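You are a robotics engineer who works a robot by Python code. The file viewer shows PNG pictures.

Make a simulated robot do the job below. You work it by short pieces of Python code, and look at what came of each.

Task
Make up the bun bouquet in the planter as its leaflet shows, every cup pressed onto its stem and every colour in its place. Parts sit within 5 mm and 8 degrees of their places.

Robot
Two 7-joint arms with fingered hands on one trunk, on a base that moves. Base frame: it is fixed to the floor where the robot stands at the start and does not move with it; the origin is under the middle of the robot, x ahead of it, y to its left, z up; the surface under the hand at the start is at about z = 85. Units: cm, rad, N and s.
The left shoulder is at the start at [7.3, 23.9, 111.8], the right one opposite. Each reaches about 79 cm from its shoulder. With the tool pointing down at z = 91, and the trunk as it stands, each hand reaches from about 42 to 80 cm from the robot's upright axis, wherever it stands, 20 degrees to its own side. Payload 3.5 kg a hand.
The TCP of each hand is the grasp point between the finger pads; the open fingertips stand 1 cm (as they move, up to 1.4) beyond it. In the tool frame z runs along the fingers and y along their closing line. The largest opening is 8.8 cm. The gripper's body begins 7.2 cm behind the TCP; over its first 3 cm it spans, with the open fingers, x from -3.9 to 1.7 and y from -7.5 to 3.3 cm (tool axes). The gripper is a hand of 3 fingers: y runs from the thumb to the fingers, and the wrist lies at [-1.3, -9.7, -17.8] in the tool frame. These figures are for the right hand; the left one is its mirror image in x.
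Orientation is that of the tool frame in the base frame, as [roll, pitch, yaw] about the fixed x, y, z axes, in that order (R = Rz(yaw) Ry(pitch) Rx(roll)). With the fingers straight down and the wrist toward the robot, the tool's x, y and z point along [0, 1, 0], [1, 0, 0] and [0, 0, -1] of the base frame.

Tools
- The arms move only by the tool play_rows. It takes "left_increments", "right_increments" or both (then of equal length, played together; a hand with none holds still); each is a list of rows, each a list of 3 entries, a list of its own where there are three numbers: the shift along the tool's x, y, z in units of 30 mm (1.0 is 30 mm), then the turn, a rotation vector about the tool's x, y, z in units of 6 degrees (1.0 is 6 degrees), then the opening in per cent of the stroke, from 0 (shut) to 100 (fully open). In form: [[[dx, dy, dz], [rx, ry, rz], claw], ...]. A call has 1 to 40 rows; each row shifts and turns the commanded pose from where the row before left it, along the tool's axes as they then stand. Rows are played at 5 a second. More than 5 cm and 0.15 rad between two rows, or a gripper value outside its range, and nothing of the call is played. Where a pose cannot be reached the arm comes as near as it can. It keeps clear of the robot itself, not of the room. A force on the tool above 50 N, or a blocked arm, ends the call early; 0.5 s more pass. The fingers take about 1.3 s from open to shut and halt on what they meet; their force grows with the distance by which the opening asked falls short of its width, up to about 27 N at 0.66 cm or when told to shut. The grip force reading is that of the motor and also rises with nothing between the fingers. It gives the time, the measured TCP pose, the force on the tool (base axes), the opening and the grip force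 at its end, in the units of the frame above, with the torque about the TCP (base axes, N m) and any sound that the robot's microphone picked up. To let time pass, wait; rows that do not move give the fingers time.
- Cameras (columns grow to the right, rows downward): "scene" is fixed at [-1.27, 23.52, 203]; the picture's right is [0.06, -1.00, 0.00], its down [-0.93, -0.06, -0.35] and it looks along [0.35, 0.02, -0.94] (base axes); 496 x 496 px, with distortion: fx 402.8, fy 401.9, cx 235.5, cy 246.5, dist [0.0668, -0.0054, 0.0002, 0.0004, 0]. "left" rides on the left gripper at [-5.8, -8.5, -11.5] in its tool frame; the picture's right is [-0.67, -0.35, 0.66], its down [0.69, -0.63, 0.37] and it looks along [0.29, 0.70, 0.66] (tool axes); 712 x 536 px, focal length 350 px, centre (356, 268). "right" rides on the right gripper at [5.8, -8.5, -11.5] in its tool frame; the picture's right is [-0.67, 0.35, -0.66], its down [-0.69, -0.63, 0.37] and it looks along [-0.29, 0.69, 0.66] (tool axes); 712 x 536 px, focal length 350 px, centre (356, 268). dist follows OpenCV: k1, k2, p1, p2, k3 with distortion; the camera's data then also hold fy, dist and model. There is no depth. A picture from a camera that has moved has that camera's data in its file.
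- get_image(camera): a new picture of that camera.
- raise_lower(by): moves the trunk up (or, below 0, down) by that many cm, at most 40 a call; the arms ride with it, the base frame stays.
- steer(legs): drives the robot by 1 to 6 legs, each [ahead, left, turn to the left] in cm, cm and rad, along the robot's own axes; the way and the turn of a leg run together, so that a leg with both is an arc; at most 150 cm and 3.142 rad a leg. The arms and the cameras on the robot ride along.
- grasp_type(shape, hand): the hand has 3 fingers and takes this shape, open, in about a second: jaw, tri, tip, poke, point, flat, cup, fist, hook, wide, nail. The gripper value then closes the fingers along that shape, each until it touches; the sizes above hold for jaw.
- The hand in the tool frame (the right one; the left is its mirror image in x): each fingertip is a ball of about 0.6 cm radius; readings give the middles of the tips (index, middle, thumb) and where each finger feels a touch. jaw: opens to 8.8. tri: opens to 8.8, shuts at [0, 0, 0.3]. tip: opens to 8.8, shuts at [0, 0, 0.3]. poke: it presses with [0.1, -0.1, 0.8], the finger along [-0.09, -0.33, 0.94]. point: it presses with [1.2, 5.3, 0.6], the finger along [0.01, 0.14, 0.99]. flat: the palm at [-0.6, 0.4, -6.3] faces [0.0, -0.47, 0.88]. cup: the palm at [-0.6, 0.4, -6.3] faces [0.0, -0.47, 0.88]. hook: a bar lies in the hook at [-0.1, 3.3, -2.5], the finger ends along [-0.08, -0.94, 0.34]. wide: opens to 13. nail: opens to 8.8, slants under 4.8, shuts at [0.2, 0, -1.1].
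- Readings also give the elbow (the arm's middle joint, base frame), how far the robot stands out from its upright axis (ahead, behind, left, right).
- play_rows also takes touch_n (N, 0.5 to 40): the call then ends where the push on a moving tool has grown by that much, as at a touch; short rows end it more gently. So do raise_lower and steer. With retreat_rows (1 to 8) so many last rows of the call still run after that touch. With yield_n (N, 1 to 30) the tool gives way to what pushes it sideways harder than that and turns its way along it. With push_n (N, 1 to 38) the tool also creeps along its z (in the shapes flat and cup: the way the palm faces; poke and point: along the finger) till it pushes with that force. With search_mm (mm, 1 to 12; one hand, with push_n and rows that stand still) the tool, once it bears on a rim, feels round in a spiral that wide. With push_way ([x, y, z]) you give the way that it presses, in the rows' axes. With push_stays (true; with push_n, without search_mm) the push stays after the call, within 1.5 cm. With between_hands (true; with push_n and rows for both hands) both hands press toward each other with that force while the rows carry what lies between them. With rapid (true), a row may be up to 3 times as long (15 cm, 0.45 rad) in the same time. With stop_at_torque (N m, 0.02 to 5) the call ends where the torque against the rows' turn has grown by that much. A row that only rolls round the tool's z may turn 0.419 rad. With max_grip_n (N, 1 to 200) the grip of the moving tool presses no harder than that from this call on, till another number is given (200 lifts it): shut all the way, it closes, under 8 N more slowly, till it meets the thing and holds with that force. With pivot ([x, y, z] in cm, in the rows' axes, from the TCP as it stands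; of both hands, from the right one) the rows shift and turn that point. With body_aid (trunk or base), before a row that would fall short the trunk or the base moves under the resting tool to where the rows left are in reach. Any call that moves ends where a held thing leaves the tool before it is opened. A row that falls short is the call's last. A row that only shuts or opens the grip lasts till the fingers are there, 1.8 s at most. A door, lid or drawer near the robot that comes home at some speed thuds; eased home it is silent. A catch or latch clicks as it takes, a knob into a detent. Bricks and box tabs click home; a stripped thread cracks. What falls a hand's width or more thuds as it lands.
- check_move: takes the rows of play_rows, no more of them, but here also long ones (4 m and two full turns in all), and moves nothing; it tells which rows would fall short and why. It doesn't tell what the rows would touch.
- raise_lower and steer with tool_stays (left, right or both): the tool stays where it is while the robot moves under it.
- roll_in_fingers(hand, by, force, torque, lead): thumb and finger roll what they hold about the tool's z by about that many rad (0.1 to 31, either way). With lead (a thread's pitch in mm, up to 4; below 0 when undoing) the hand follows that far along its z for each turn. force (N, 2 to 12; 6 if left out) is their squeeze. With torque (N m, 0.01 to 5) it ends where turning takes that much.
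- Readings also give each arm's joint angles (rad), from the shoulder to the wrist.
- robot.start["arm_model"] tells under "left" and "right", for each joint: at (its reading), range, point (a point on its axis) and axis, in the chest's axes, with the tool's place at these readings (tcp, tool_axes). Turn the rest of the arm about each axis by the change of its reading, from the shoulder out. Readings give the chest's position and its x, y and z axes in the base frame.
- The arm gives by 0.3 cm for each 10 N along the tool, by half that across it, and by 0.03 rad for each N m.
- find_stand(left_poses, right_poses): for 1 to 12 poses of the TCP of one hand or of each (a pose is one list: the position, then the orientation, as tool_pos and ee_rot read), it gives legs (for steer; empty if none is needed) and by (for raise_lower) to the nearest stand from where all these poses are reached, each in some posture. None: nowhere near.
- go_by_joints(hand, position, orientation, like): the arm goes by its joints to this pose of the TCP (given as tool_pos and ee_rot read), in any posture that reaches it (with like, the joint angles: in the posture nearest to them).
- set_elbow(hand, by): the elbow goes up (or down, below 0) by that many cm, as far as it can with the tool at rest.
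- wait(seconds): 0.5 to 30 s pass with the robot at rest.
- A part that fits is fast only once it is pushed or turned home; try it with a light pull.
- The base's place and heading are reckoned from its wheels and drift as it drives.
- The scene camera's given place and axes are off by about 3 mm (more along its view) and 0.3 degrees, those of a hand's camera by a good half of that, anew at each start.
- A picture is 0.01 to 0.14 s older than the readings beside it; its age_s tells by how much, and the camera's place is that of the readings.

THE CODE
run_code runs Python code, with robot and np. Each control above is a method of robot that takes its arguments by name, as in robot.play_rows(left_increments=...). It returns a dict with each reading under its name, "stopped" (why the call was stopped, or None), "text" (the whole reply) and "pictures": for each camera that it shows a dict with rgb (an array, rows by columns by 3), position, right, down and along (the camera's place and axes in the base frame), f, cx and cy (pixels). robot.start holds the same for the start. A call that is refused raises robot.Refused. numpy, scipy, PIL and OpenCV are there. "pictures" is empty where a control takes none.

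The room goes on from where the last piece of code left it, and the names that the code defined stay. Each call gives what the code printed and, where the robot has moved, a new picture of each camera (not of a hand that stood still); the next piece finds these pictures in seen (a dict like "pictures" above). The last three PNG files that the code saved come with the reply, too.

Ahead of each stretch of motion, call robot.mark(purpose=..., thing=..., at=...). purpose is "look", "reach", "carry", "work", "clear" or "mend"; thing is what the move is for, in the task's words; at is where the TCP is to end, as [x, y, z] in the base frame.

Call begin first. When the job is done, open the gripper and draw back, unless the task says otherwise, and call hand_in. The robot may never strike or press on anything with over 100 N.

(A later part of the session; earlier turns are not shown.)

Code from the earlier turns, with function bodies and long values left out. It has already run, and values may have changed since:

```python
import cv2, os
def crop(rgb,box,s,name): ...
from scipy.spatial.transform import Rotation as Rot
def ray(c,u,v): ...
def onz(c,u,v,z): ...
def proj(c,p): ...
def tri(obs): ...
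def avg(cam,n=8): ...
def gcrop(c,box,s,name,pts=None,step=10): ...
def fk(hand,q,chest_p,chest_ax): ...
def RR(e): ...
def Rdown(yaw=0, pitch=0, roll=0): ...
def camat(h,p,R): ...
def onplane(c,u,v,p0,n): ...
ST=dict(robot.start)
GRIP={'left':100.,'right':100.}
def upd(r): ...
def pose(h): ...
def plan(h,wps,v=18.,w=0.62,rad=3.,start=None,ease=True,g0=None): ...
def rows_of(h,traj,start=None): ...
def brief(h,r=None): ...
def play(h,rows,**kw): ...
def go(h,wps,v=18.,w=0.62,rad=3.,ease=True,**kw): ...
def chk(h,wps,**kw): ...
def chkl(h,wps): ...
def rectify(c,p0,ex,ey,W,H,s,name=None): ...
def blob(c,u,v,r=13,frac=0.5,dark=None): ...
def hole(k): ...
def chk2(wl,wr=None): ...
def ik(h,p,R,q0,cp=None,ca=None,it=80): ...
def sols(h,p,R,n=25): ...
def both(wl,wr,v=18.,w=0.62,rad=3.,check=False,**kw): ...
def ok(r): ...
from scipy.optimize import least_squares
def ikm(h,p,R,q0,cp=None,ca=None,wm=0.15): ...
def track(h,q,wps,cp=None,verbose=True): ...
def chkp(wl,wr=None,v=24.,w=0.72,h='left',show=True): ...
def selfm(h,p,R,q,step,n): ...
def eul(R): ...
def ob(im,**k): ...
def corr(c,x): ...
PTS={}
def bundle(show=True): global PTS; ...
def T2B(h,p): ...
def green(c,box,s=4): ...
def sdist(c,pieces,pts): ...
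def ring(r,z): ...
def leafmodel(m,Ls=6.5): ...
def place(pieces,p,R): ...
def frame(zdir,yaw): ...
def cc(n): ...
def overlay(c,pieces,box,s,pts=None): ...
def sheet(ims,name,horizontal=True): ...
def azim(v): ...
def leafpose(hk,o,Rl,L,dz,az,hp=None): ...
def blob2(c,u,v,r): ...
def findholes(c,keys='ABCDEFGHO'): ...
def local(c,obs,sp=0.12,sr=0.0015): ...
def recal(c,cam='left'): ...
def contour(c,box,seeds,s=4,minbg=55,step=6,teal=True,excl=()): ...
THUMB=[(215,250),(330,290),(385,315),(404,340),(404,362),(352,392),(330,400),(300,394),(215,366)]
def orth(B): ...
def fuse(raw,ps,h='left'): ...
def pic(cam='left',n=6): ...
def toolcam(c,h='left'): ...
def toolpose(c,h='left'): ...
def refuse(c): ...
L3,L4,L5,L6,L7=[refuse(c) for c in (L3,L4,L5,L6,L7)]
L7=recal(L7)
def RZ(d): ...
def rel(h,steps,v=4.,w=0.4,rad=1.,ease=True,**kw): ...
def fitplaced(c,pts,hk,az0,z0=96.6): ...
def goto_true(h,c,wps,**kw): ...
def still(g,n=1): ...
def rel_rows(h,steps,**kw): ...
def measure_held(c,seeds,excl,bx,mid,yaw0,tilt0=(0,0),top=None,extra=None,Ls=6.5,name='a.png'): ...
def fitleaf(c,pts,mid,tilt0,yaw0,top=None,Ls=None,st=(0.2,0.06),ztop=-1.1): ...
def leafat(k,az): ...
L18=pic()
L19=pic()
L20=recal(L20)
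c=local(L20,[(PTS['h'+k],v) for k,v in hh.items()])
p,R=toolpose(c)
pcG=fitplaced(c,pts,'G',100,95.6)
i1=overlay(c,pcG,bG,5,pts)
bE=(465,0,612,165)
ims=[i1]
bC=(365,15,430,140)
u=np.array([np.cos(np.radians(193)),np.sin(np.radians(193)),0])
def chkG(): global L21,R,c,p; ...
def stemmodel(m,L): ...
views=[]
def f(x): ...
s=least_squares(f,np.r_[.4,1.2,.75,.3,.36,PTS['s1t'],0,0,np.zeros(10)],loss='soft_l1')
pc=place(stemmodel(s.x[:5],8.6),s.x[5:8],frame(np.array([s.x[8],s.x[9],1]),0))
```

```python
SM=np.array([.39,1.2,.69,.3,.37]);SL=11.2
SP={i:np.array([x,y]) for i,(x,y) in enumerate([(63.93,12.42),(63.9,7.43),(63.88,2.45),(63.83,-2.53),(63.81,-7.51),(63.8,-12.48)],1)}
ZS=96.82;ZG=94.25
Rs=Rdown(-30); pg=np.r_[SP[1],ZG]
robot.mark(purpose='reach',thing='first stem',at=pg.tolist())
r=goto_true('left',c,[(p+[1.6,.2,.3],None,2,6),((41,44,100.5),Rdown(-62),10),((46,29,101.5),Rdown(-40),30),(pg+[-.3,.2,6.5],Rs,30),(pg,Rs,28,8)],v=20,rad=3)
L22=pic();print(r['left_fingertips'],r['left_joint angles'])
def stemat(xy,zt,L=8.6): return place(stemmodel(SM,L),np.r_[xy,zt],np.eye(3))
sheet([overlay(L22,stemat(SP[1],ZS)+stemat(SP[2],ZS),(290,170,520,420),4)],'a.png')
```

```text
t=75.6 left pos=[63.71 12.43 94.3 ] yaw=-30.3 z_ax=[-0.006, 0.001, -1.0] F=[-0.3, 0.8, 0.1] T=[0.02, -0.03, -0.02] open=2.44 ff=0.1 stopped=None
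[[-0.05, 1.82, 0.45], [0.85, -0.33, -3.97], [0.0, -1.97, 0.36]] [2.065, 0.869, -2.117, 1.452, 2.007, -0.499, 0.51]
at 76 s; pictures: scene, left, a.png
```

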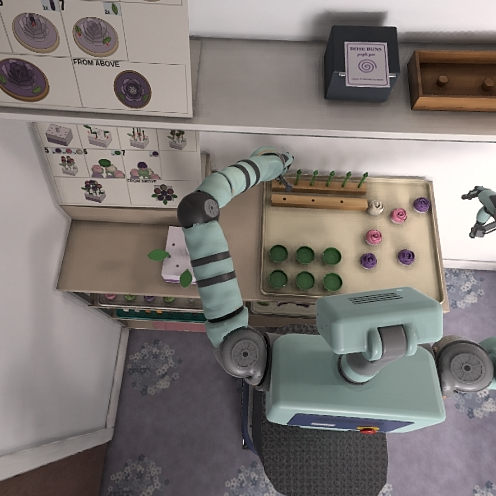

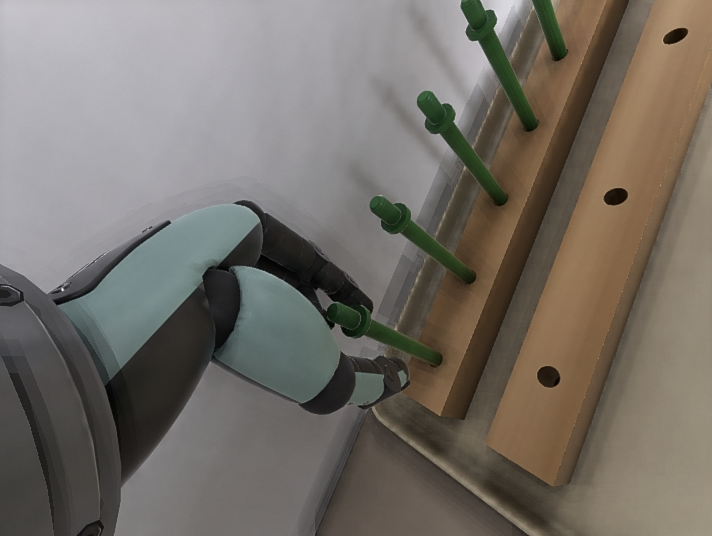

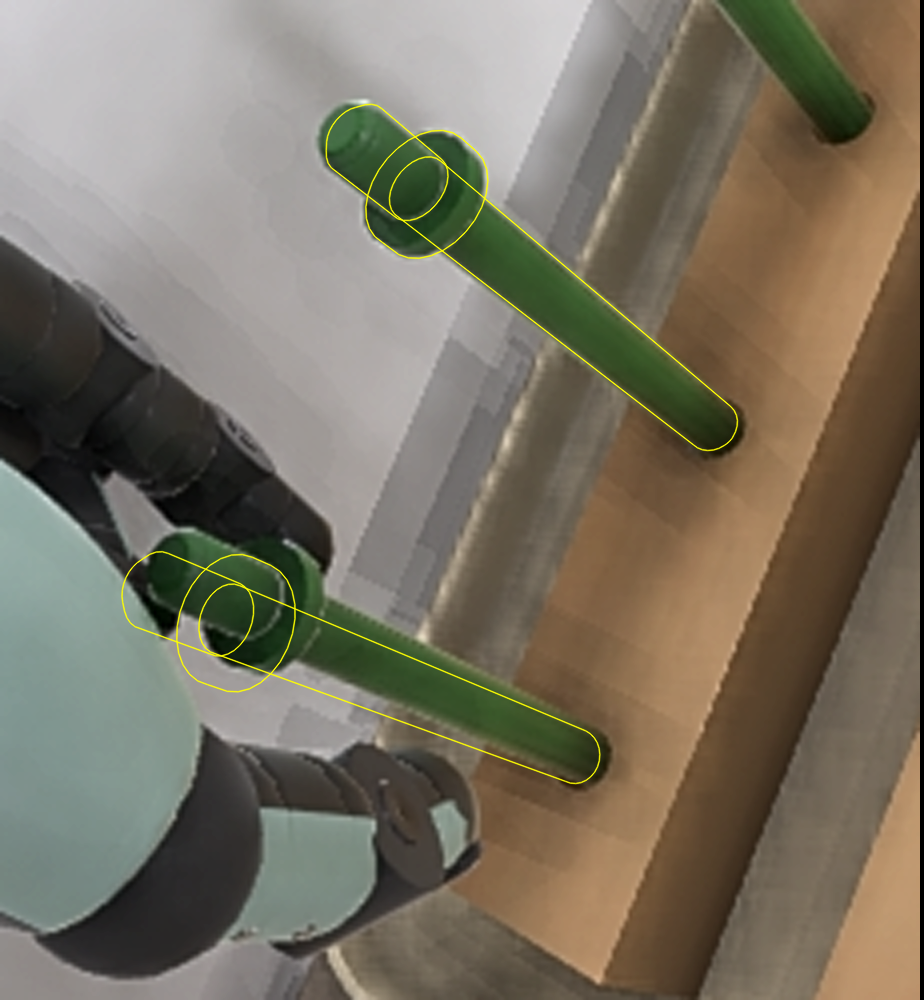

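```python
def rackobs(c):
    out=[]
    for y,x in ((10.93,58.44),(1.96,58.44),(-7.02,58.44)):
        P=np.array([x,y,88.2])
        if (P-c['position'])@c['along']<3: continue
        uv=proj(c,P); rr=np.linalg.norm(proj(c,P+ring(.48,0))-uv,axis=1); b=blob2(c,*uv,int(rr.max()+5))
        if b is not None and 0.7<b[1].max()/2/rr.max()<1.3: out.append((P,b[0]))
    return out
ro=rackobs(L22);print([(onz(L22,*u,88.2)) for _,u in ro]);c=local(L22,ro);p,R=toolpose(c);print(p)
Rs=Rdown(-30,0,-9);ZG=94.55;MID=np.array([-.05,-.05,.3])
def grasp_stem(i): return np.r_[SP[i],ZG-.3]-Rs@MID
robot.mark(purpose='reach',thing='first stem',at=grasp_stem(1).tolist())
r=goto_true('left',c,[(grasp_stem(1),Rs,24)],v=3,w=.35)
L23=pic();c=local(L23,rackobs(L23));print(r['left_fingertips'])
sheet([overlay(c,stemat(SP[1],ZS)+stemat(SP[2],ZS),(290,170,520,420),4)],'a.png')
```

```text
[array([58.46, 10.93, 88.2 ]), array([58.43,  1.93, 88.2 ]), array([58.4 , -7.09, 88.2 ])]
camera shift [ 0.02 -0.01 -0.08] rot [-0.07 -0.03 -0.1 ] res 0.30
[63.8  12.41 94.19]
t=77.1 left pos=[64.1  12.69 94.65] yaw=-30.1 z_ax=[-0.078, -0.133, -0.988] F=[0.1, -1.0, -0.4] T=[-0.02, -0.02, 0.02] open=2.1 ff=0.1 stopped=None
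camera shift [-0.05 -0.09 -0.03] rot [-0.03 -0.03 -0.1 ] res 0.27
[[0.01, 1.74, 0.37], [0.85, -0.33, -3.97], [-0.05, -1.79, 0.31]]
at 77 s; pictures: scene, left, a.png
```

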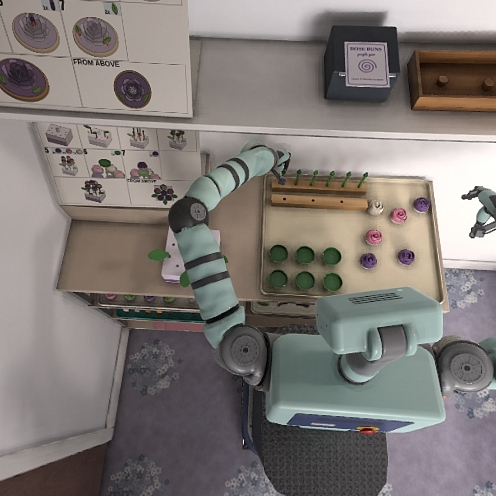

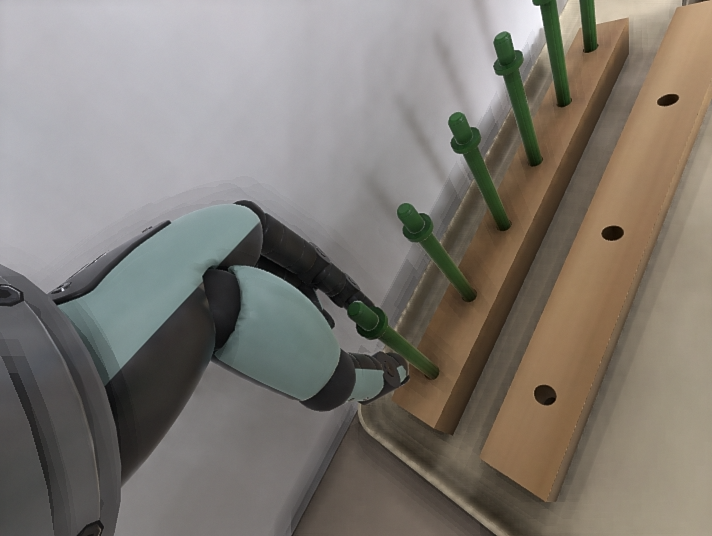

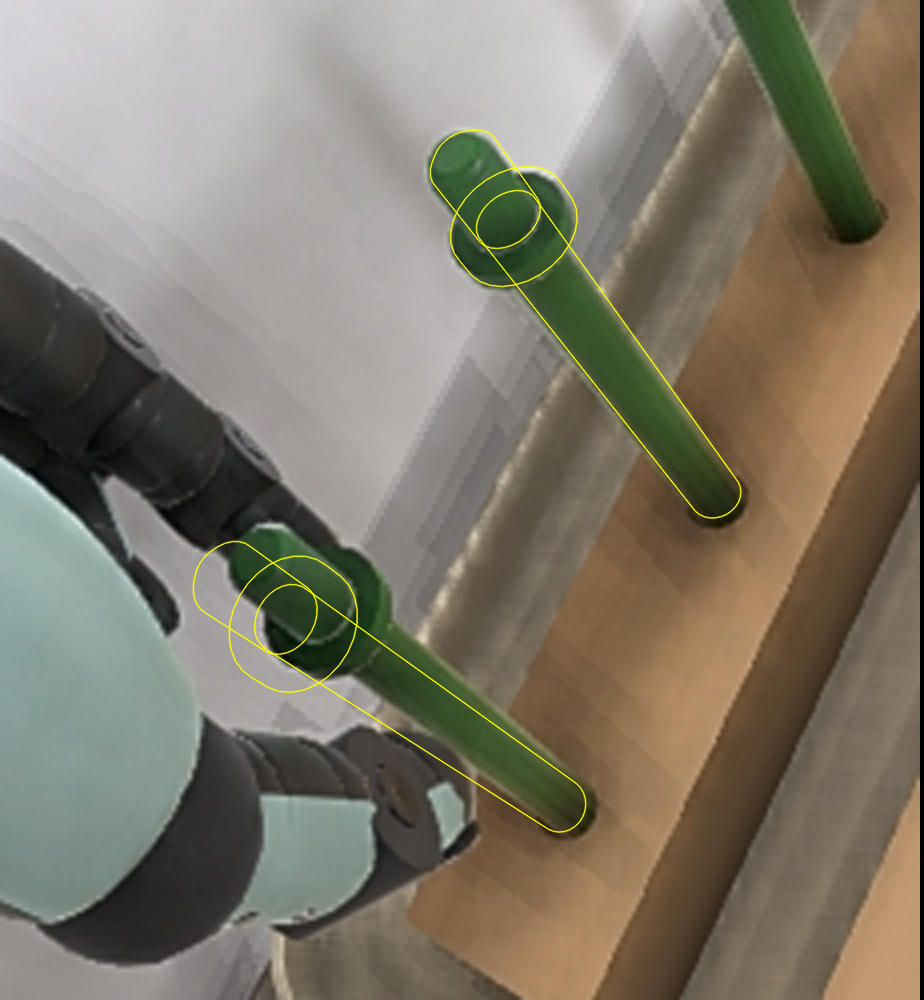

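```python
t_=onz(c,354.3,307.3,96.82);b_=onz(c,431.5,372,88.2);print(t_,b_)
p,R=toolpose(c);g=b_+(t_-b_)*(ZG-.3-88.2)/(96.82-88.2);d=R.T@(g-p)-MID;print(d)
r=play('left',[[(d/3).tolist(),[0,0,0],16]]+still(0),max_grip_n=10)
print(r['left_fingertips'],r.get('left_touch'))
L24=pic();c=local(L24,rackobs(L24));p,R=toolpose(c)
print('in tool: top',R.T@(t_-p),'base',R.T@(b_-p))
gcrop(L24,(300,270,460,400),7,'a.png')
```

```text
[63.62 12.06 96.82] [63.91 12.42 88.2 ]
[-0.41 -0.15  0.13]
t=78.9 left pos=[63.78 12.25 94.53] yaw=-30.1 z_ax=[-0.078, -0.133, -0.988] F=[0.3, 0.1, -0.4] T=[-0.03, -0.02, 0.02] open=0.29 ff=4.0 stopped=None
[[-0.1, 0.51, 0.36], [0.71, -0.31, -4.5], [0.05, -0.92, 0.17]] [[0.08, 0.16, 0.3], None, [0.11, -0.63, -0.08]]
camera shift [-0.   -0.04  0.04] rot [-0.03 -0.03 -0.12] res 0.28
in tool: top [-0.51 -0.04 -2.21] base [1.28 0.02 6.23]
at 79 s; pictures: scene, left, a.png
```

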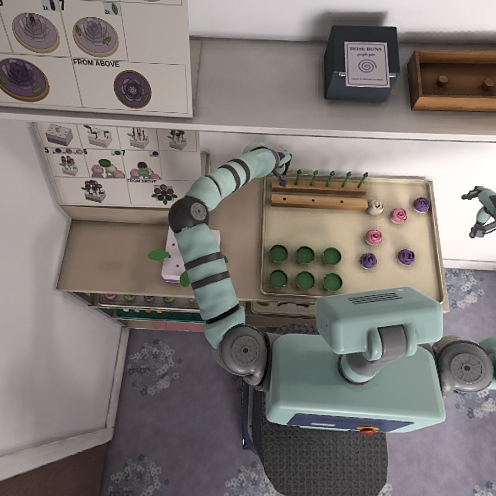

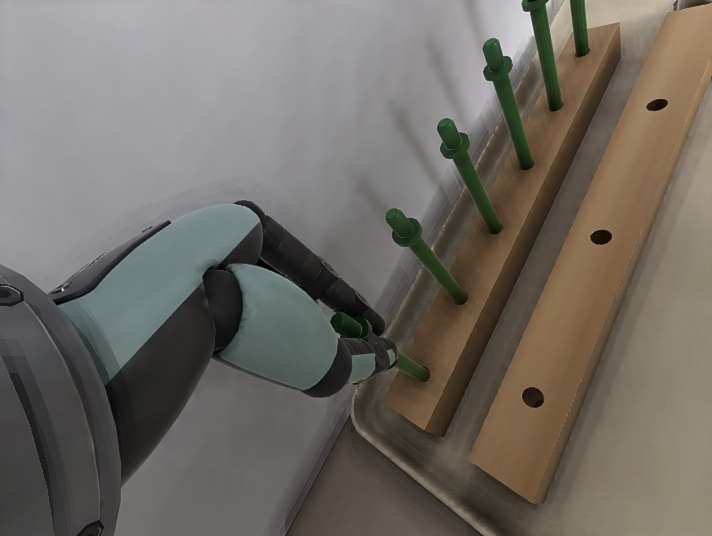

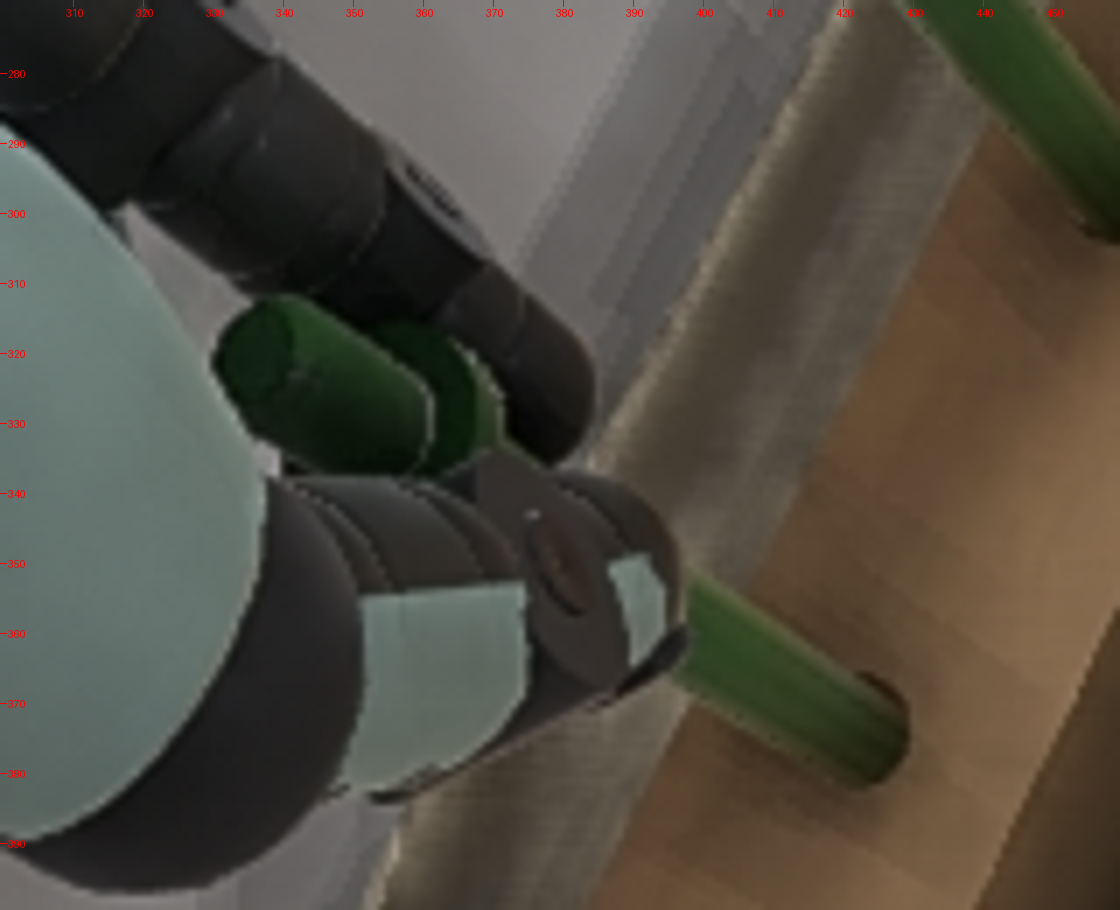

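```python
def tipmid(h='left'):
    t=np.array(ST[h+'_fingertips']); return (t[0]+t[2])/2
def stempose(hk,top,ax,L,dz,R):
    """ax: the stem's up direction in the tool; the least turn from R that stands it upright"""
    a=R@ax; v=np.cross(a,[0,0,1.]); Rn=Rot.from_rotvec(v/np.linalg.norm(v)*np.arcsin(np.linalg.norm(v))).as_matrix()@R
    return PTS['h'+hk]+[0,0,dz]-Rn@(top-ax*L),Rn
def carry_stem(c,hk,via,top,ax,yaw=-30):
    p,R=toolpose(c); pn,Rn=stempose(hk,top,ax,SL,0.9,Rdown(yaw,0,-9)); up=R@ax
    robot.mark(purpose='carry',thing='stem',at=pn.tolist())
    return goto_true('left',c,[(p+up*5,None,0,10)]+[(v,Rn,0) for v in via]+[(pn,Rn,0,9)],v=20,rad=3.5)
def fitstem(c,mid,ax0,ztop,name='a.png',toppx=None,L=None,excl=()):
    tc=toolcam(c); L0_=SL if L is None else L
    b=(320,295,490,420); seed=proj(tc,mid-ax0*6.5)
    im,m=green(c,b); ys,xs=np.nonzero(cv2.erode(m.astype(np.uint8),np.ones((9,9),np.uint8))); U=np.c_[xs/4+b[0],ys/4+b[1]]; U=U[U[:,0]>403]; seed=U[np.linalg.norm(U-seed,axis=1).argmin()]
    pts=contour(c,b,[seed],excl=[THUMB]+list(excl),minbg=45,step=4)
    def mk(x):
        ax=np.array([x[3],x[4],-1]);ax/=np.linalg.norm(ax);return x[:3],ax,x[5]
    def f(x):
        t,ax,L=mk(x); g=t-ax*((mid[2]-t[2])/-ax[2])
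        r=[sdist(tc,place(stemmodel(SM,L),t,frame(ax,0))[2:],pts)/.7/np.sqrt(max(1,len(pts)/30)),(g-mid)[:2]/.08,[(t[2]-ztop)/.12,(L-L0_)/.08],(x[3:5]-ax0[:2]/-ax0[2])/[.1,.05]]
        if toppx is not None: r.append((proj(tc,t)-toppx)/1.)
        return np.concatenate(r)
    t0=mid+ax0*(mid[2]-ztop)
    s=least_squares(f,np.r_[t0,ax0[:2],L0_],loss='soft_l1'); t,ax,L=mk(s.x)
    print('top',t,'tilt',np.degrees(s.x[3:5]),'L %.2f'%L,'bottom',t-ax*L,'cost %.1f'%s.cost,'n',len(pts))
    sheet([overlay(tc,place(stemmodel(SM,L),t,frame(ax,0)),b,7,pts)],name); return t,ax,L
top=np.array([-.48,-.2,-2.21]);ax=top-[1.28,-.05,6.23];ax/=np.linalg.norm(ax)
r=carry_stem(c,'A',[(56,17,103.5),(44,28,103.5)],top,ax)
print(r['left_fingertips'],r.get('left_touch'))
L25=pic();hh=findholes(L25,'ABDFHO');print(hh.keys());c=local(L25,[(PTS['h'+k],v) for k,v in hh.items()]);p,R=toolpose(c)
top,ax,L=fitstem(L25,tipmid(),ax,-2.21)
print('tip - hole',p+R@(top-ax*L)-PTS['hA'],'axis',R@ax)
```

```text
t=81.1 left pos=[ 52.8   20.01 103.47] yaw=-29.7 z_ax=[-0.109, -0.167, -0.98] F=[-0.1, 0.3, 0.6] T=[-0.01, 0.0, -0.03] open=0.0 ff=8.4 stopped=stopped in row 9 (left hand): the held thing left the tool; the commanded pose is now the measured one
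[[-0.09, 0.42, 0.4], [0.62, -0.29, -3.98], [0.03, -0.63, 0.28]] None
dict_keys([])
Traceback (most recent call last):
  File "code57", line 31, in <module>
    L25=pic();hh=findholes(L25,'ABDFHO');print(hh.keys());c=local(L25,[(PTS['h'+k],v) for k,v in hh.items()]);p,R=toolpose(c)
                                                            ~~~~~^^^^^^^^^^^^^^^^^^^^^^^^^^^^^^^^^^^^^^^^^^^^
  File "code30", line 26, in local
    s=least_squares(lambda x:np.r_[(np.atleast_2d(proj(corr(c,x),P))-U).ravel()/.4,x[:3]/sp,x[3:]/sr],np.zeros(6),loss='soft_l1')
  File "code30", line 26, in <lambda>
    s=least_squares(lambda x:np.r_[(np.atleast_2d(proj(corr(c,x),P))-U).ravel()/.4,x[:3]/sp,x[3:]/sr],np.zeros(6),loss='soft_l1')
                                                  ~~~~^^^^^^^^^^^^^
  File "code2", line 16, in proj
    p=np.atleast_2d(np.array(p,float)); q=p-np.array(c['position'])
                                          ~^~~~~~~~~~~~~~~~~~~~~~~~
ValueError: operands could not be broadcast together with shapes (1,0) (3,)
at 82 s; pictures: scene, left
```

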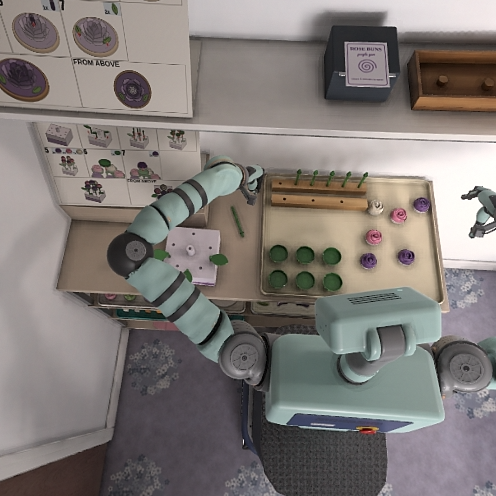

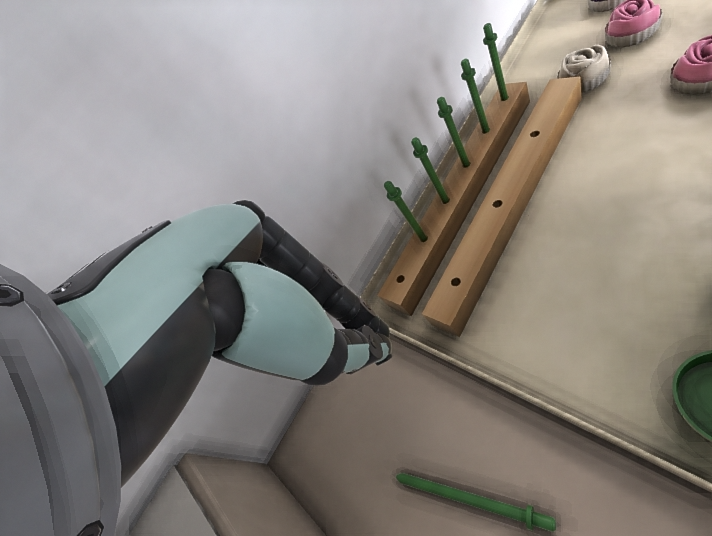

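```python
print(r['text'])
S25=pic('scene')
b=(385,460,570,536)
pts=contour(L25,b,[(470,497)],minbg=40,step=5)
bs=(222,198,254,245);ps=contour(S25,bs,[(237,220)],minbg=40,step=3)
rr=rackobs(L25);c=local(L25,rr)
def mk(x):
    L=x[3]; sl=np.arcsin((SM[2]-SM[4])/(L-1.7)); up=np.array([np.cos(x[2])*np.cos(sl),np.sin(x[2])*np.cos(sl),np.sin(sl)])
    t=np.array([x[0],x[1],x[4]+SM[2]+1.5*np.sin(sl)]); return t,up,L
def fr(up):
    x=np.cross([0,0,1.],up);x/=np.linalg.norm(x);return np.c_[x,np.cross(up,x),up]
def f(x):
    t,up,L=mk(x);pc=place(stemmodel(SM,L),t,fr(up));return np.r_[sdist(c,pc,pts)/.6,sdist(S25,pc,ps)/1.5,(x[4]-85)/.03]
t0=onz(c,555,524,85.7);b0_=onz(c,397,477,85.4);print(t0,b0_,np.linalg.norm(t0-b0_))
s=least_squares(f,[t0[0],t0[1],np.arctan2(*(t0-b0_)[1::-1]),11.2,85],loss='soft_l1');print(s.x,np.degrees(s.x[2]));tL,upL,LL=mk(s.x)
pc=place(stemmodel(SM,LL),tL,fr(upL));sheet([overlay(c,pc,b,6,pts),overlay(S25,pc,bs,10,ps)],'a.png')
gcrop(L25,(385,460,440,495),16,'b.png',step=5)
```

```text
time: 81.1
left_tool_pos: [52.8, 20.01, 103.47]
left_ee_rot: [-3.129, 0.2, 1.055]
left_force: [-0.1, 0.3, 0.6]
left_wrist_torque: [-0.01, 0.0, -0.03]
left_opening: 0.0
left_finger_force: 8.4
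left_shape: tip
left_fingertips: [[-0.09, 0.42, 0.4], [0.62, -0.29, -3.98], [0.03, -0.63, 0.28]]
left_joint angles: [2.192, 1.426, -1.984, 1.878, 2.227, -0.761, 0.436]
left_elbow: [23.87, 45.62, 126.78]
right_tool_pos: [43.21, -30.15, 113.89]
right_ee_rot: [-3.14, -0.005, 1.574]
right_force: [0.2, -0.2, 0.4]
right_wrist_torque: [-0.01, 0.03, 0.02]
right_opening: 8.78
right_finger_force: 0.1
right_shape: jaw
right_fingertips: [[0.56, 4.86, 0.24], [-0.86, 4.96, 0.22], [-0.04, -4.98, 0.05]]
right_joint angles: [2.03, 1.831, -1.304, 2.21, -1.976, 1.62, -2.747]
right_elbow: [13.24, -50.87, 124.48]
left joints allow a turn about the tool's z of: [1.222, -2.269]
trunk travel left (down, up): [-20.0, 25.5]
robot x, y, heading: [-0.0, 0.1, 0.003]
stands out: [57.7, 23.0, 53.2, 58.6]
chest position: [2.65, -0.15, 112.03]
chest axes: [[0.9844, 0.0005, -0.176], [-0.0002, 1.0, 0.0014], [0.176, -0.0014, 0.9844]]
heard: thud
stopped in row 9 (left hand): the held thing left the tool; the commanded pose is now the measured one
camera shift [-0.01  0.02  0.  ] rot [-0.   -0.01 -0.03] res 0.15
[45.68 23.68 85.7 ] [56.29 27.74 85.4 ] 11.360279706183224
Traceback (most recent call last):
  File "code58", line 16, in <module>
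    s=least_squares(f,[t0[0],t0[1],np.arctan2(*(t0-b0_)[1::-1]),11.2,85],loss='soft_l1');print(s.x,np.degrees(s.x[2]));tL,upL,LL=mk(s.x)
  File "code58", line 14, in f
    t,up,L=mk(x);pc=place(stemmodel(SM,L),t,fr(up));return np.r_[sdist(c,pc,pts)/.6,sdist(S25,pc,ps)/1.5,(x[4]-85)/.03]
                                                                 ~~~~~^^^^^^^^^^
  File "code27", line 24, in sdist
    w=pts[:,None]-a[None];t=np.clip((w*e).sum(2)/L,0,1);dist=np.linalg.norm(w-t[...,None]*e,axis=2).min(1)
      ~~~~~~~~~~~^~~~~~~~
ValueError: operands could not be broadcast together with shapes (0,1) (1,32,2)
at 84 s; pictures: none, as the robot has not moved
```

```python
gcrop(L25,(385,455,570,536),7,'a.png',step=10)
gcrop(S25,(215,195,260,245),16,'b.png',step=5)
```

```text
at 84 s; pictures: a.png, b.png
```

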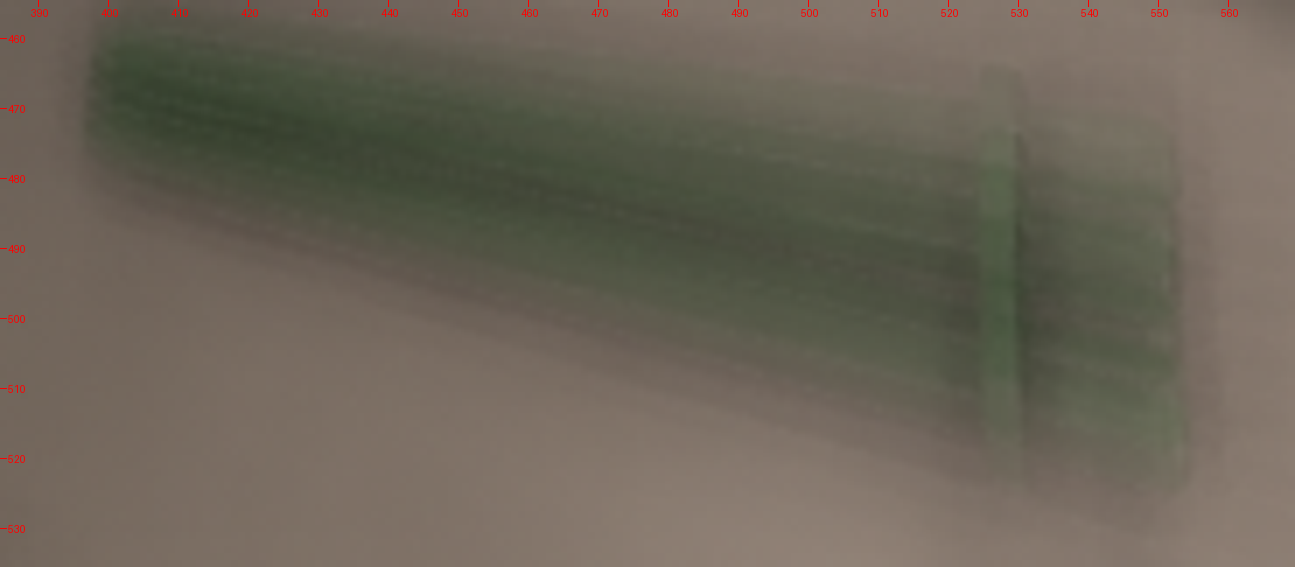

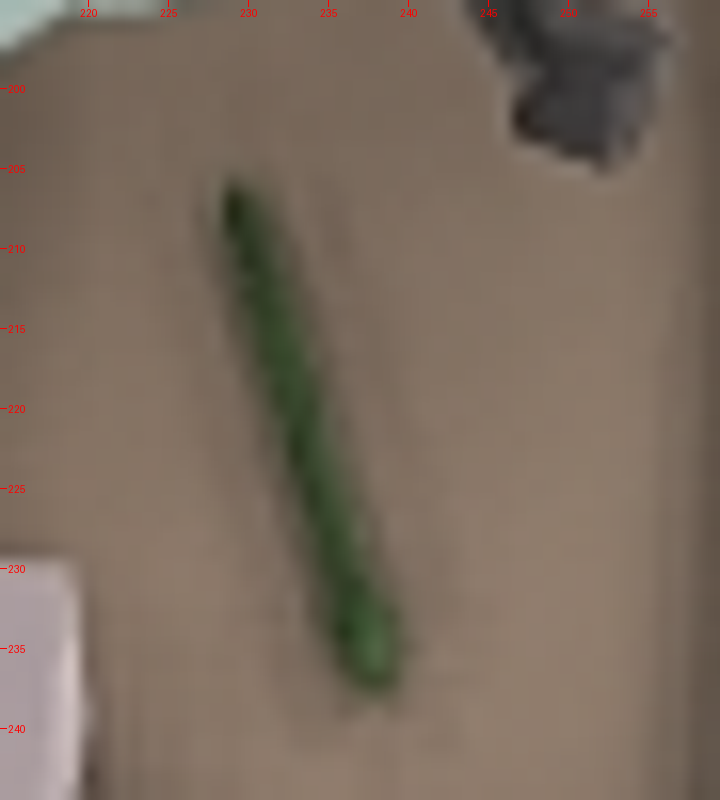

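```python
import time
ims=[]
for i in range(3):
    a=robot.get_image(camera='scene')['pictures']['scene'];b_=robot.get_image(camera='left')['pictures']['left']
    ims.append(np.vstack([cv2.resize(a['rgb'][180:280,190:290],(400,400)),b_['rgb'][330:536,312:712]])); time.sleep(.4)
sheet(ims,'a.png')
```

```text
at 87 s; pictures: a.png
```

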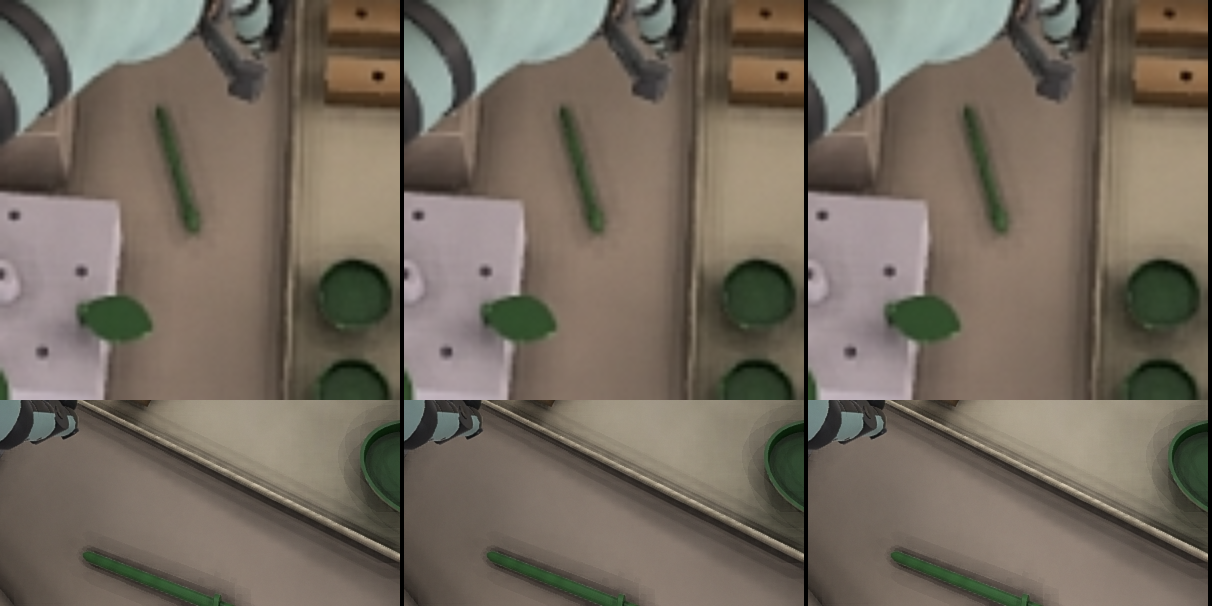

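```python
L25=pic();S25=pic('scene');c=local(L25,rackobs(L25))
b=(385,465,570,536);pts=contour(L25,b,[(470,508)],minbg=35,step=5)
bs=(220,198,250,245);ps=contour(S25,bs,[(234,222)],minbg=35,step=3);print(len(pts),len(ps))
gcrop(L25,(385,465,450,510),14,'b.png',step=5)
t0=onz(S25,238.7,237.7,85.7);b0_=onz(c,396,484,85.4);print(t0,b0_,np.linalg.norm(t0-b0_))
if len(ps)==0: ps=np.array([(238.7,238.3),(229.3,206)])
s=least_squares(f,[t0[0],t0[1],np.arctan2(*(t0-b0_)[1::-1]),11.2,85],loss='soft_l1');print(s.x,np.degrees(s.x[2]));tL,upL,LL=mk(s.x)
pc=place(stemmodel(SM,LL),tL,fr(upL));sheet([overlay(c,pc,b,5,pts),overlay(S25,pc,bs,10,ps)],'a.png')
```

```text
camera shift [ 0.01  0.03 -0.  ] rot [-0.01 -0.01 -0.02] res 0.17
217 26
[45.21 24.7  85.7 ] [56.12 28.21 85.4 ] 11.465005055662889
[45.44 24.81 -2.83 11.2  84.98] -162.1581233755212
at 91 s; pictures: b.png, a.png
```

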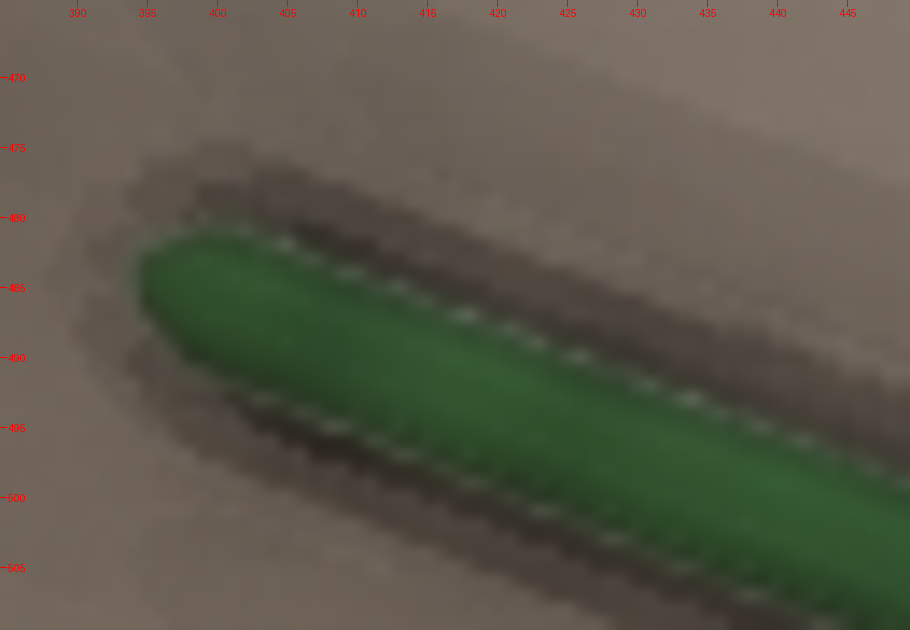

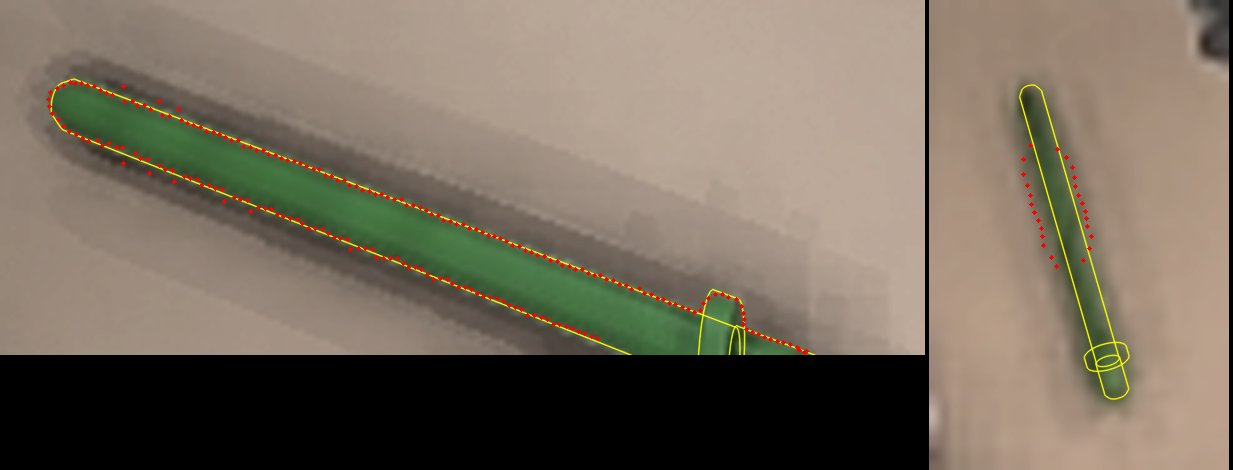

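```python
print('stand foot',onz(cc('L0'),508,356,85),onz(cc('L1'),674,307.5,85))
print('stand top front',tri([(cc('L0'),467,329),(cc('L1'),641,268),(recal(L7),433,99)]))
print('sheet corner',tri([(cc('L0'),452,320),(cc('L1'),637,240),(recal(L7),419,106),(recal(L6),513,75)]))
dn=-upL; gL=tL+dn*2.9; yawL=azim(dn)-90; RL=Rdown(yawL); print(gL,yawL)
RH=Rdown(40,0,-90); print(RH)
pO=PTS['hO']+[0,0,8.3+1]
seq=[((gL[0],gL[1],91),RL),((gL[0],gL[1],86),RL),((gL[0],gL[1]-1,99),RL),((44,27,107),Rdown(-15,0,-45)),(pO+[2,-2,3],RH),(pO,RH),(pO-[0,0,3.5],RH)]
chkp(seq,v=24,w=.72)
```

```text
stand foot [48.75 35.53 85.  ] [48.95 35.12 85.  ]
stand top front (array([47.74, 35.12, 96.21]), [0.47, 0.58, 0.25])
sheet corner (array([50.32, 35.89, 95.18]), [0.1, 0.13, 0.17, 0.13])
[48.19 25.7  85.62] -72.15812337552119
[[-0.    0.77  0.64]
 [ 0.    0.64 -0.77]
 [-1.    0.   -0.  ]]
  n=28 ['every row is in reach']
at 92 s; pictures: scene
```

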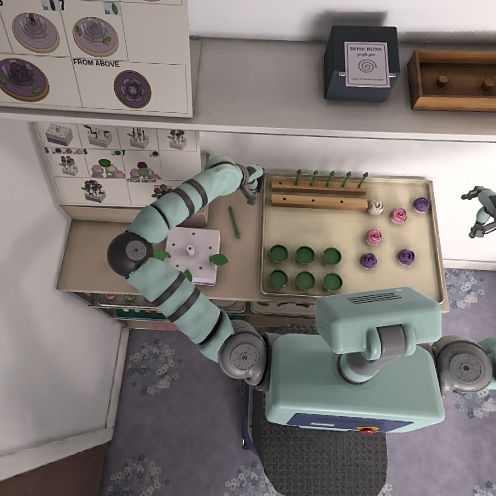

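```python
pre=np.array([gL[0],gL[1],88.5])
robot.mark(purpose='mend',thing='fallen stem',at=pre.tolist())
r=upd(robot.grasp_type(shape='jaw',hand='left'));GRIP['left']=100;print(r['left_fingertips'])
r=goto_true('left',c,[((gL[0]+.5,gL[1]-1,96),RL,35),(pre,RL,26,9)],v=14,rad=3)
L26=pic();print(r['left_fingertips'],r['left_joint angles'])
pc=place(stemmodel(SM,LL),tL,fr(upL));sheet([overlay(L26,pc,(230,230,520,480),4)],'a.png')
```

```text
[[-0.46, 4.48, 0.38], [0.85, 4.23, 0.41], [0.07, -4.41, 0.28]]
t=96.2 left pos=[48.02 25.75 88.49] yaw=-72.2 z_ax=[-0.0, 0.002, -1.0] F=[-0.6, 0.0, -0.5] T=[-0.06, 0.0, 0.01] open=2.29 ff=0.0 stopped=None
[[-0.52, 1.75, 0.42], [0.88, 1.75, 0.27], [0.0, -1.8, 0.18]] [1.639, 1.47, -1.778, 1.843, 2.492, -0.744, -0.82]
at 96 s; pictures: scene, left, a.png
```

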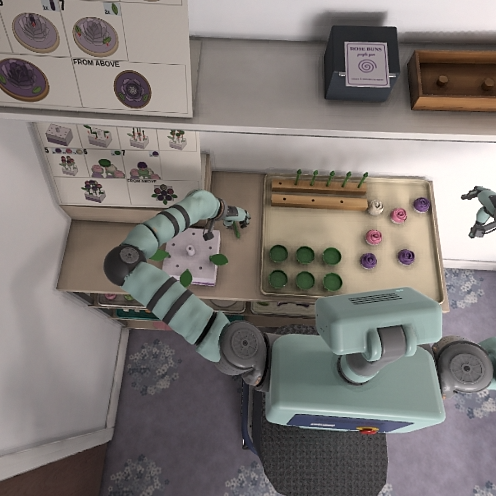

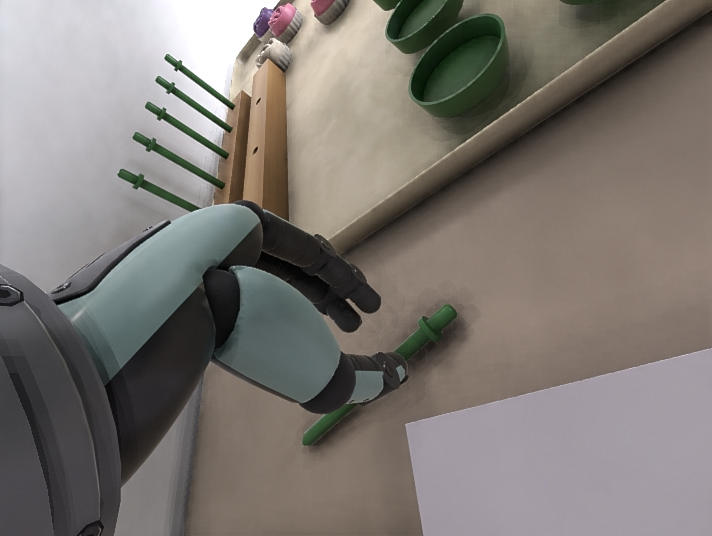

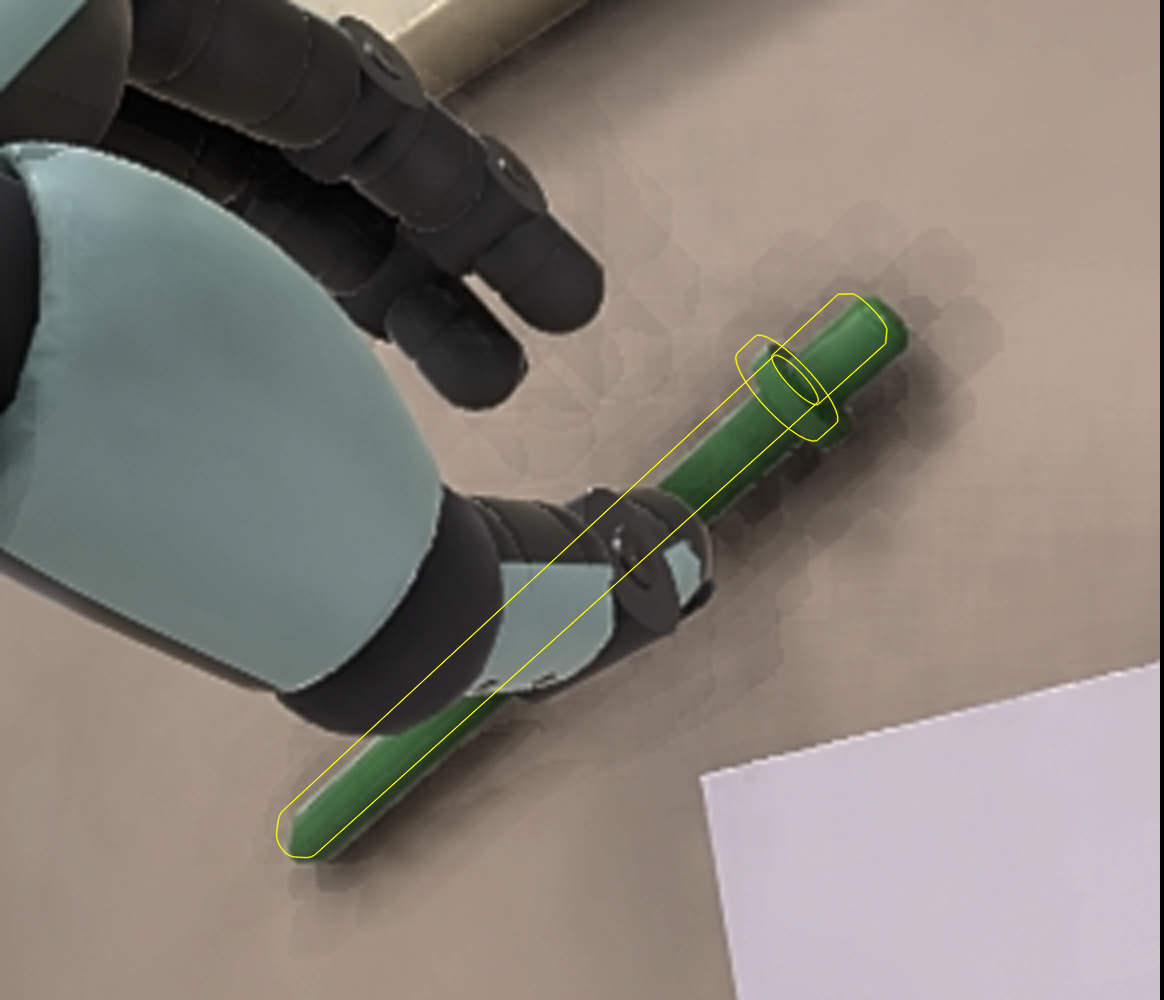

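```python
def stemmodel(m,L):
    rp,hp,rc,hc,rs=m
    return [np.r_[ring(rp-.1,0),ring(rp,-.12),ring(rp,-hp)],np.r_[ring(rc,-hp),ring(rc,-hp-hc)],np.r_[ring(rs,-hp),ring(rs,-L+.4),ring(rs-.2,-L)]]
b2=(290,295,470,455);p2=contour(L26,b2,[(440,320),(320,428),(410,345)],minbg=35,step=5,excl=[[(300,380),(390,345),(413,352),(412,385),(356,412),(325,417)]])
c25=local(L25,rackobs(L25))
def f2(x):
    t,up,L=mk(x);pc=place(stemmodel(SM,L),t,fr(up));return np.r_[sdist(c25,pc,pts)/2,sdist(corr(L26,np.r_[x[5:8],0,0,0]),pc,p2)/2,(x[4]-85)/.15,x[5:8]/.07]
s=least_squares(f2,np.r_[tL[0],tL[1],np.radians(-162),11.2,85,0,0,0],loss='soft_l1');print(s.x,np.degrees(s.x[2]));tL,upL,LL=mk(s.x)
c=corr(L26,np.r_[s.x[5:8],0,0,0]);p,R=toolpose(c);gL=tL-upL*2.75;print(gL,'in tool',R.T@(gL-p),R.T@upL)
sheet([overlay(c,place(stemmodel(SM,LL),tL,fr(upL)),b2,5,p2)],'a.png')
robot.mark(purpose='mend',thing='fallen stem',at=[gL[0],gL[1],85.9])
r=goto_true('left',c,[((gL[0],gL[1],86.6),Rdown(azim(-upL)-90),22),((gL[0],gL[1],85.6),None,22,1.2)],v=2.4,rad=.2,touch_n=3)
print(r['left_fingertips'],r.get('left_touch'))
```

```text
camera shift [ 0.01  0.03 -0.  ] rot [-0.01 -0.01 -0.02] res 0.17
[45.43 24.83 -2.83 11.4  84.78 -0.09 -0.01  0.03] -162.15683401314493
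[48.04 25.67 85.42] in tool [-0.15  0.02  3.12] [-1.    0.   -0.03]
t=98.7 left pos=[48.   25.68 85.95] yaw=-72.2 z_ax=[-0.0, 0.001, -1.0] F=[0.9, 0.4, 1.0] T=[-0.01, 0.01, -0.02] open=1.94 ff=0.0 stopped=stopped in row 10 (left hand): the force on the tool changed by as much as was asked; the commanded pose now lies on the row's line, as far along as the tool got
[[-0.52, 1.59, 0.32], [0.95, 1.56, 0.49], [0.04, -1.61, 0.33]] [None, None, [-0.31, -1.88, 1.02]]
at 99 s; pictures: scene, left, a.png
```

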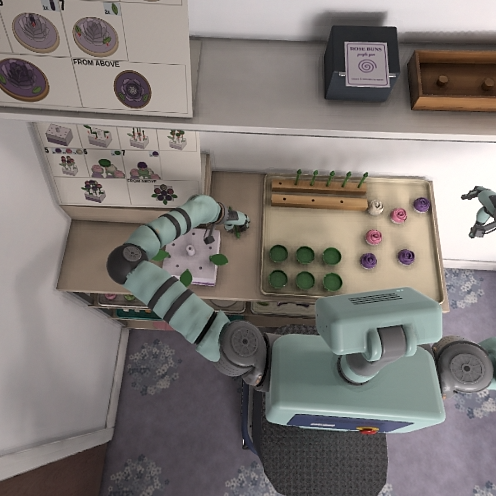

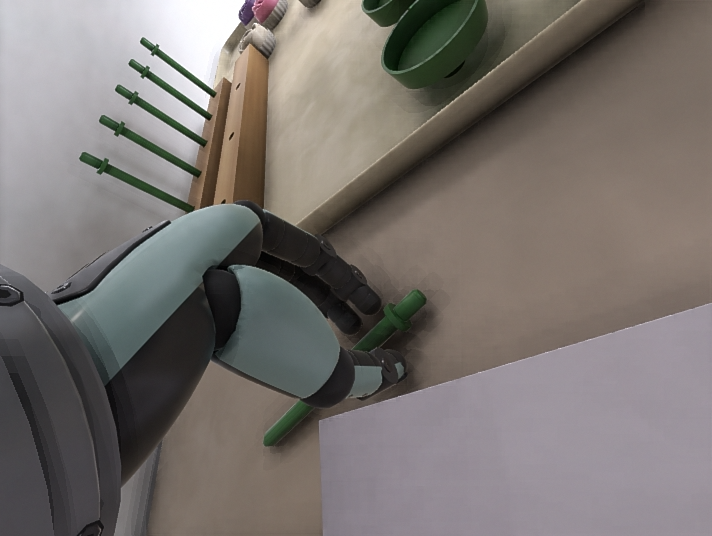

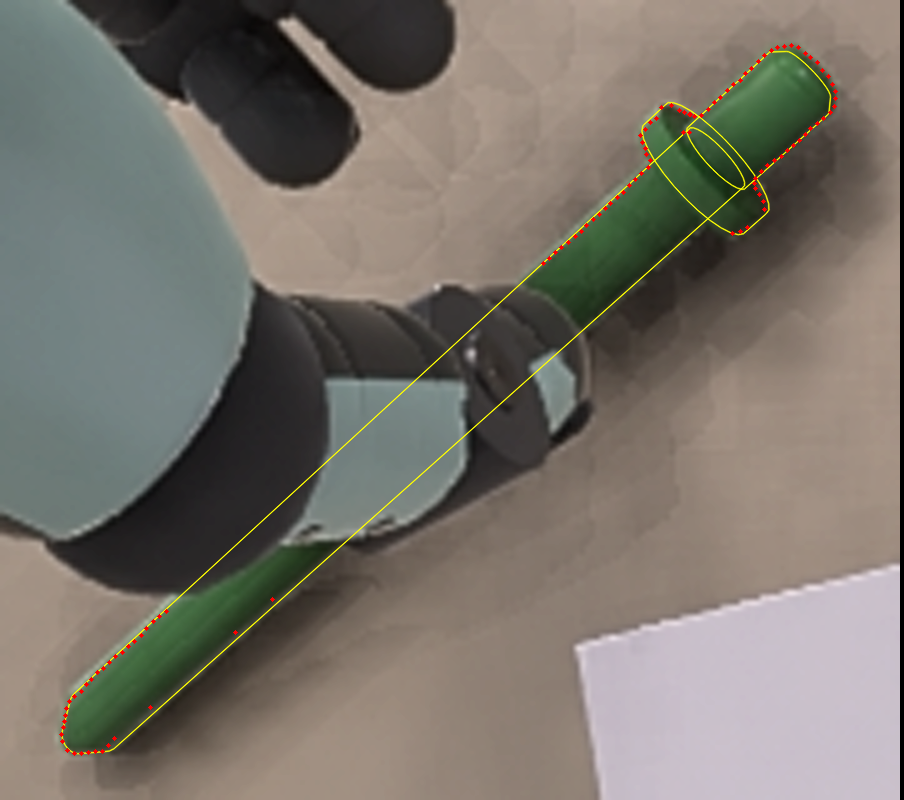

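```python
r=play('left',still(0),max_grip_n=14)
print(r['left_fingertips'],r.get('left_touch'))
L27=pic();gcrop(L27,(240,260,450,460),5,'a.png')
```

```text
t=99.6 left pos=[47.89 25.66 86.21] yaw=-72.2 z_ax=[0.001, 0.001, -1.0] F=[0.3, -0.1, 2.2] T=[0.0, -0.03, -0.02] open=0.01 ff=10.3 stopped=None
[[-0.44, 0.82, 0.46], [0.85, 0.67, 0.43], [0.02, -1.02, 0.37]] [[-0.58, 0.28, 0.42], [0.84, 0.28, 0.75], [0.01, -0.56, 0.38]]
at 100 s; pictures: scene, left, a.png
```

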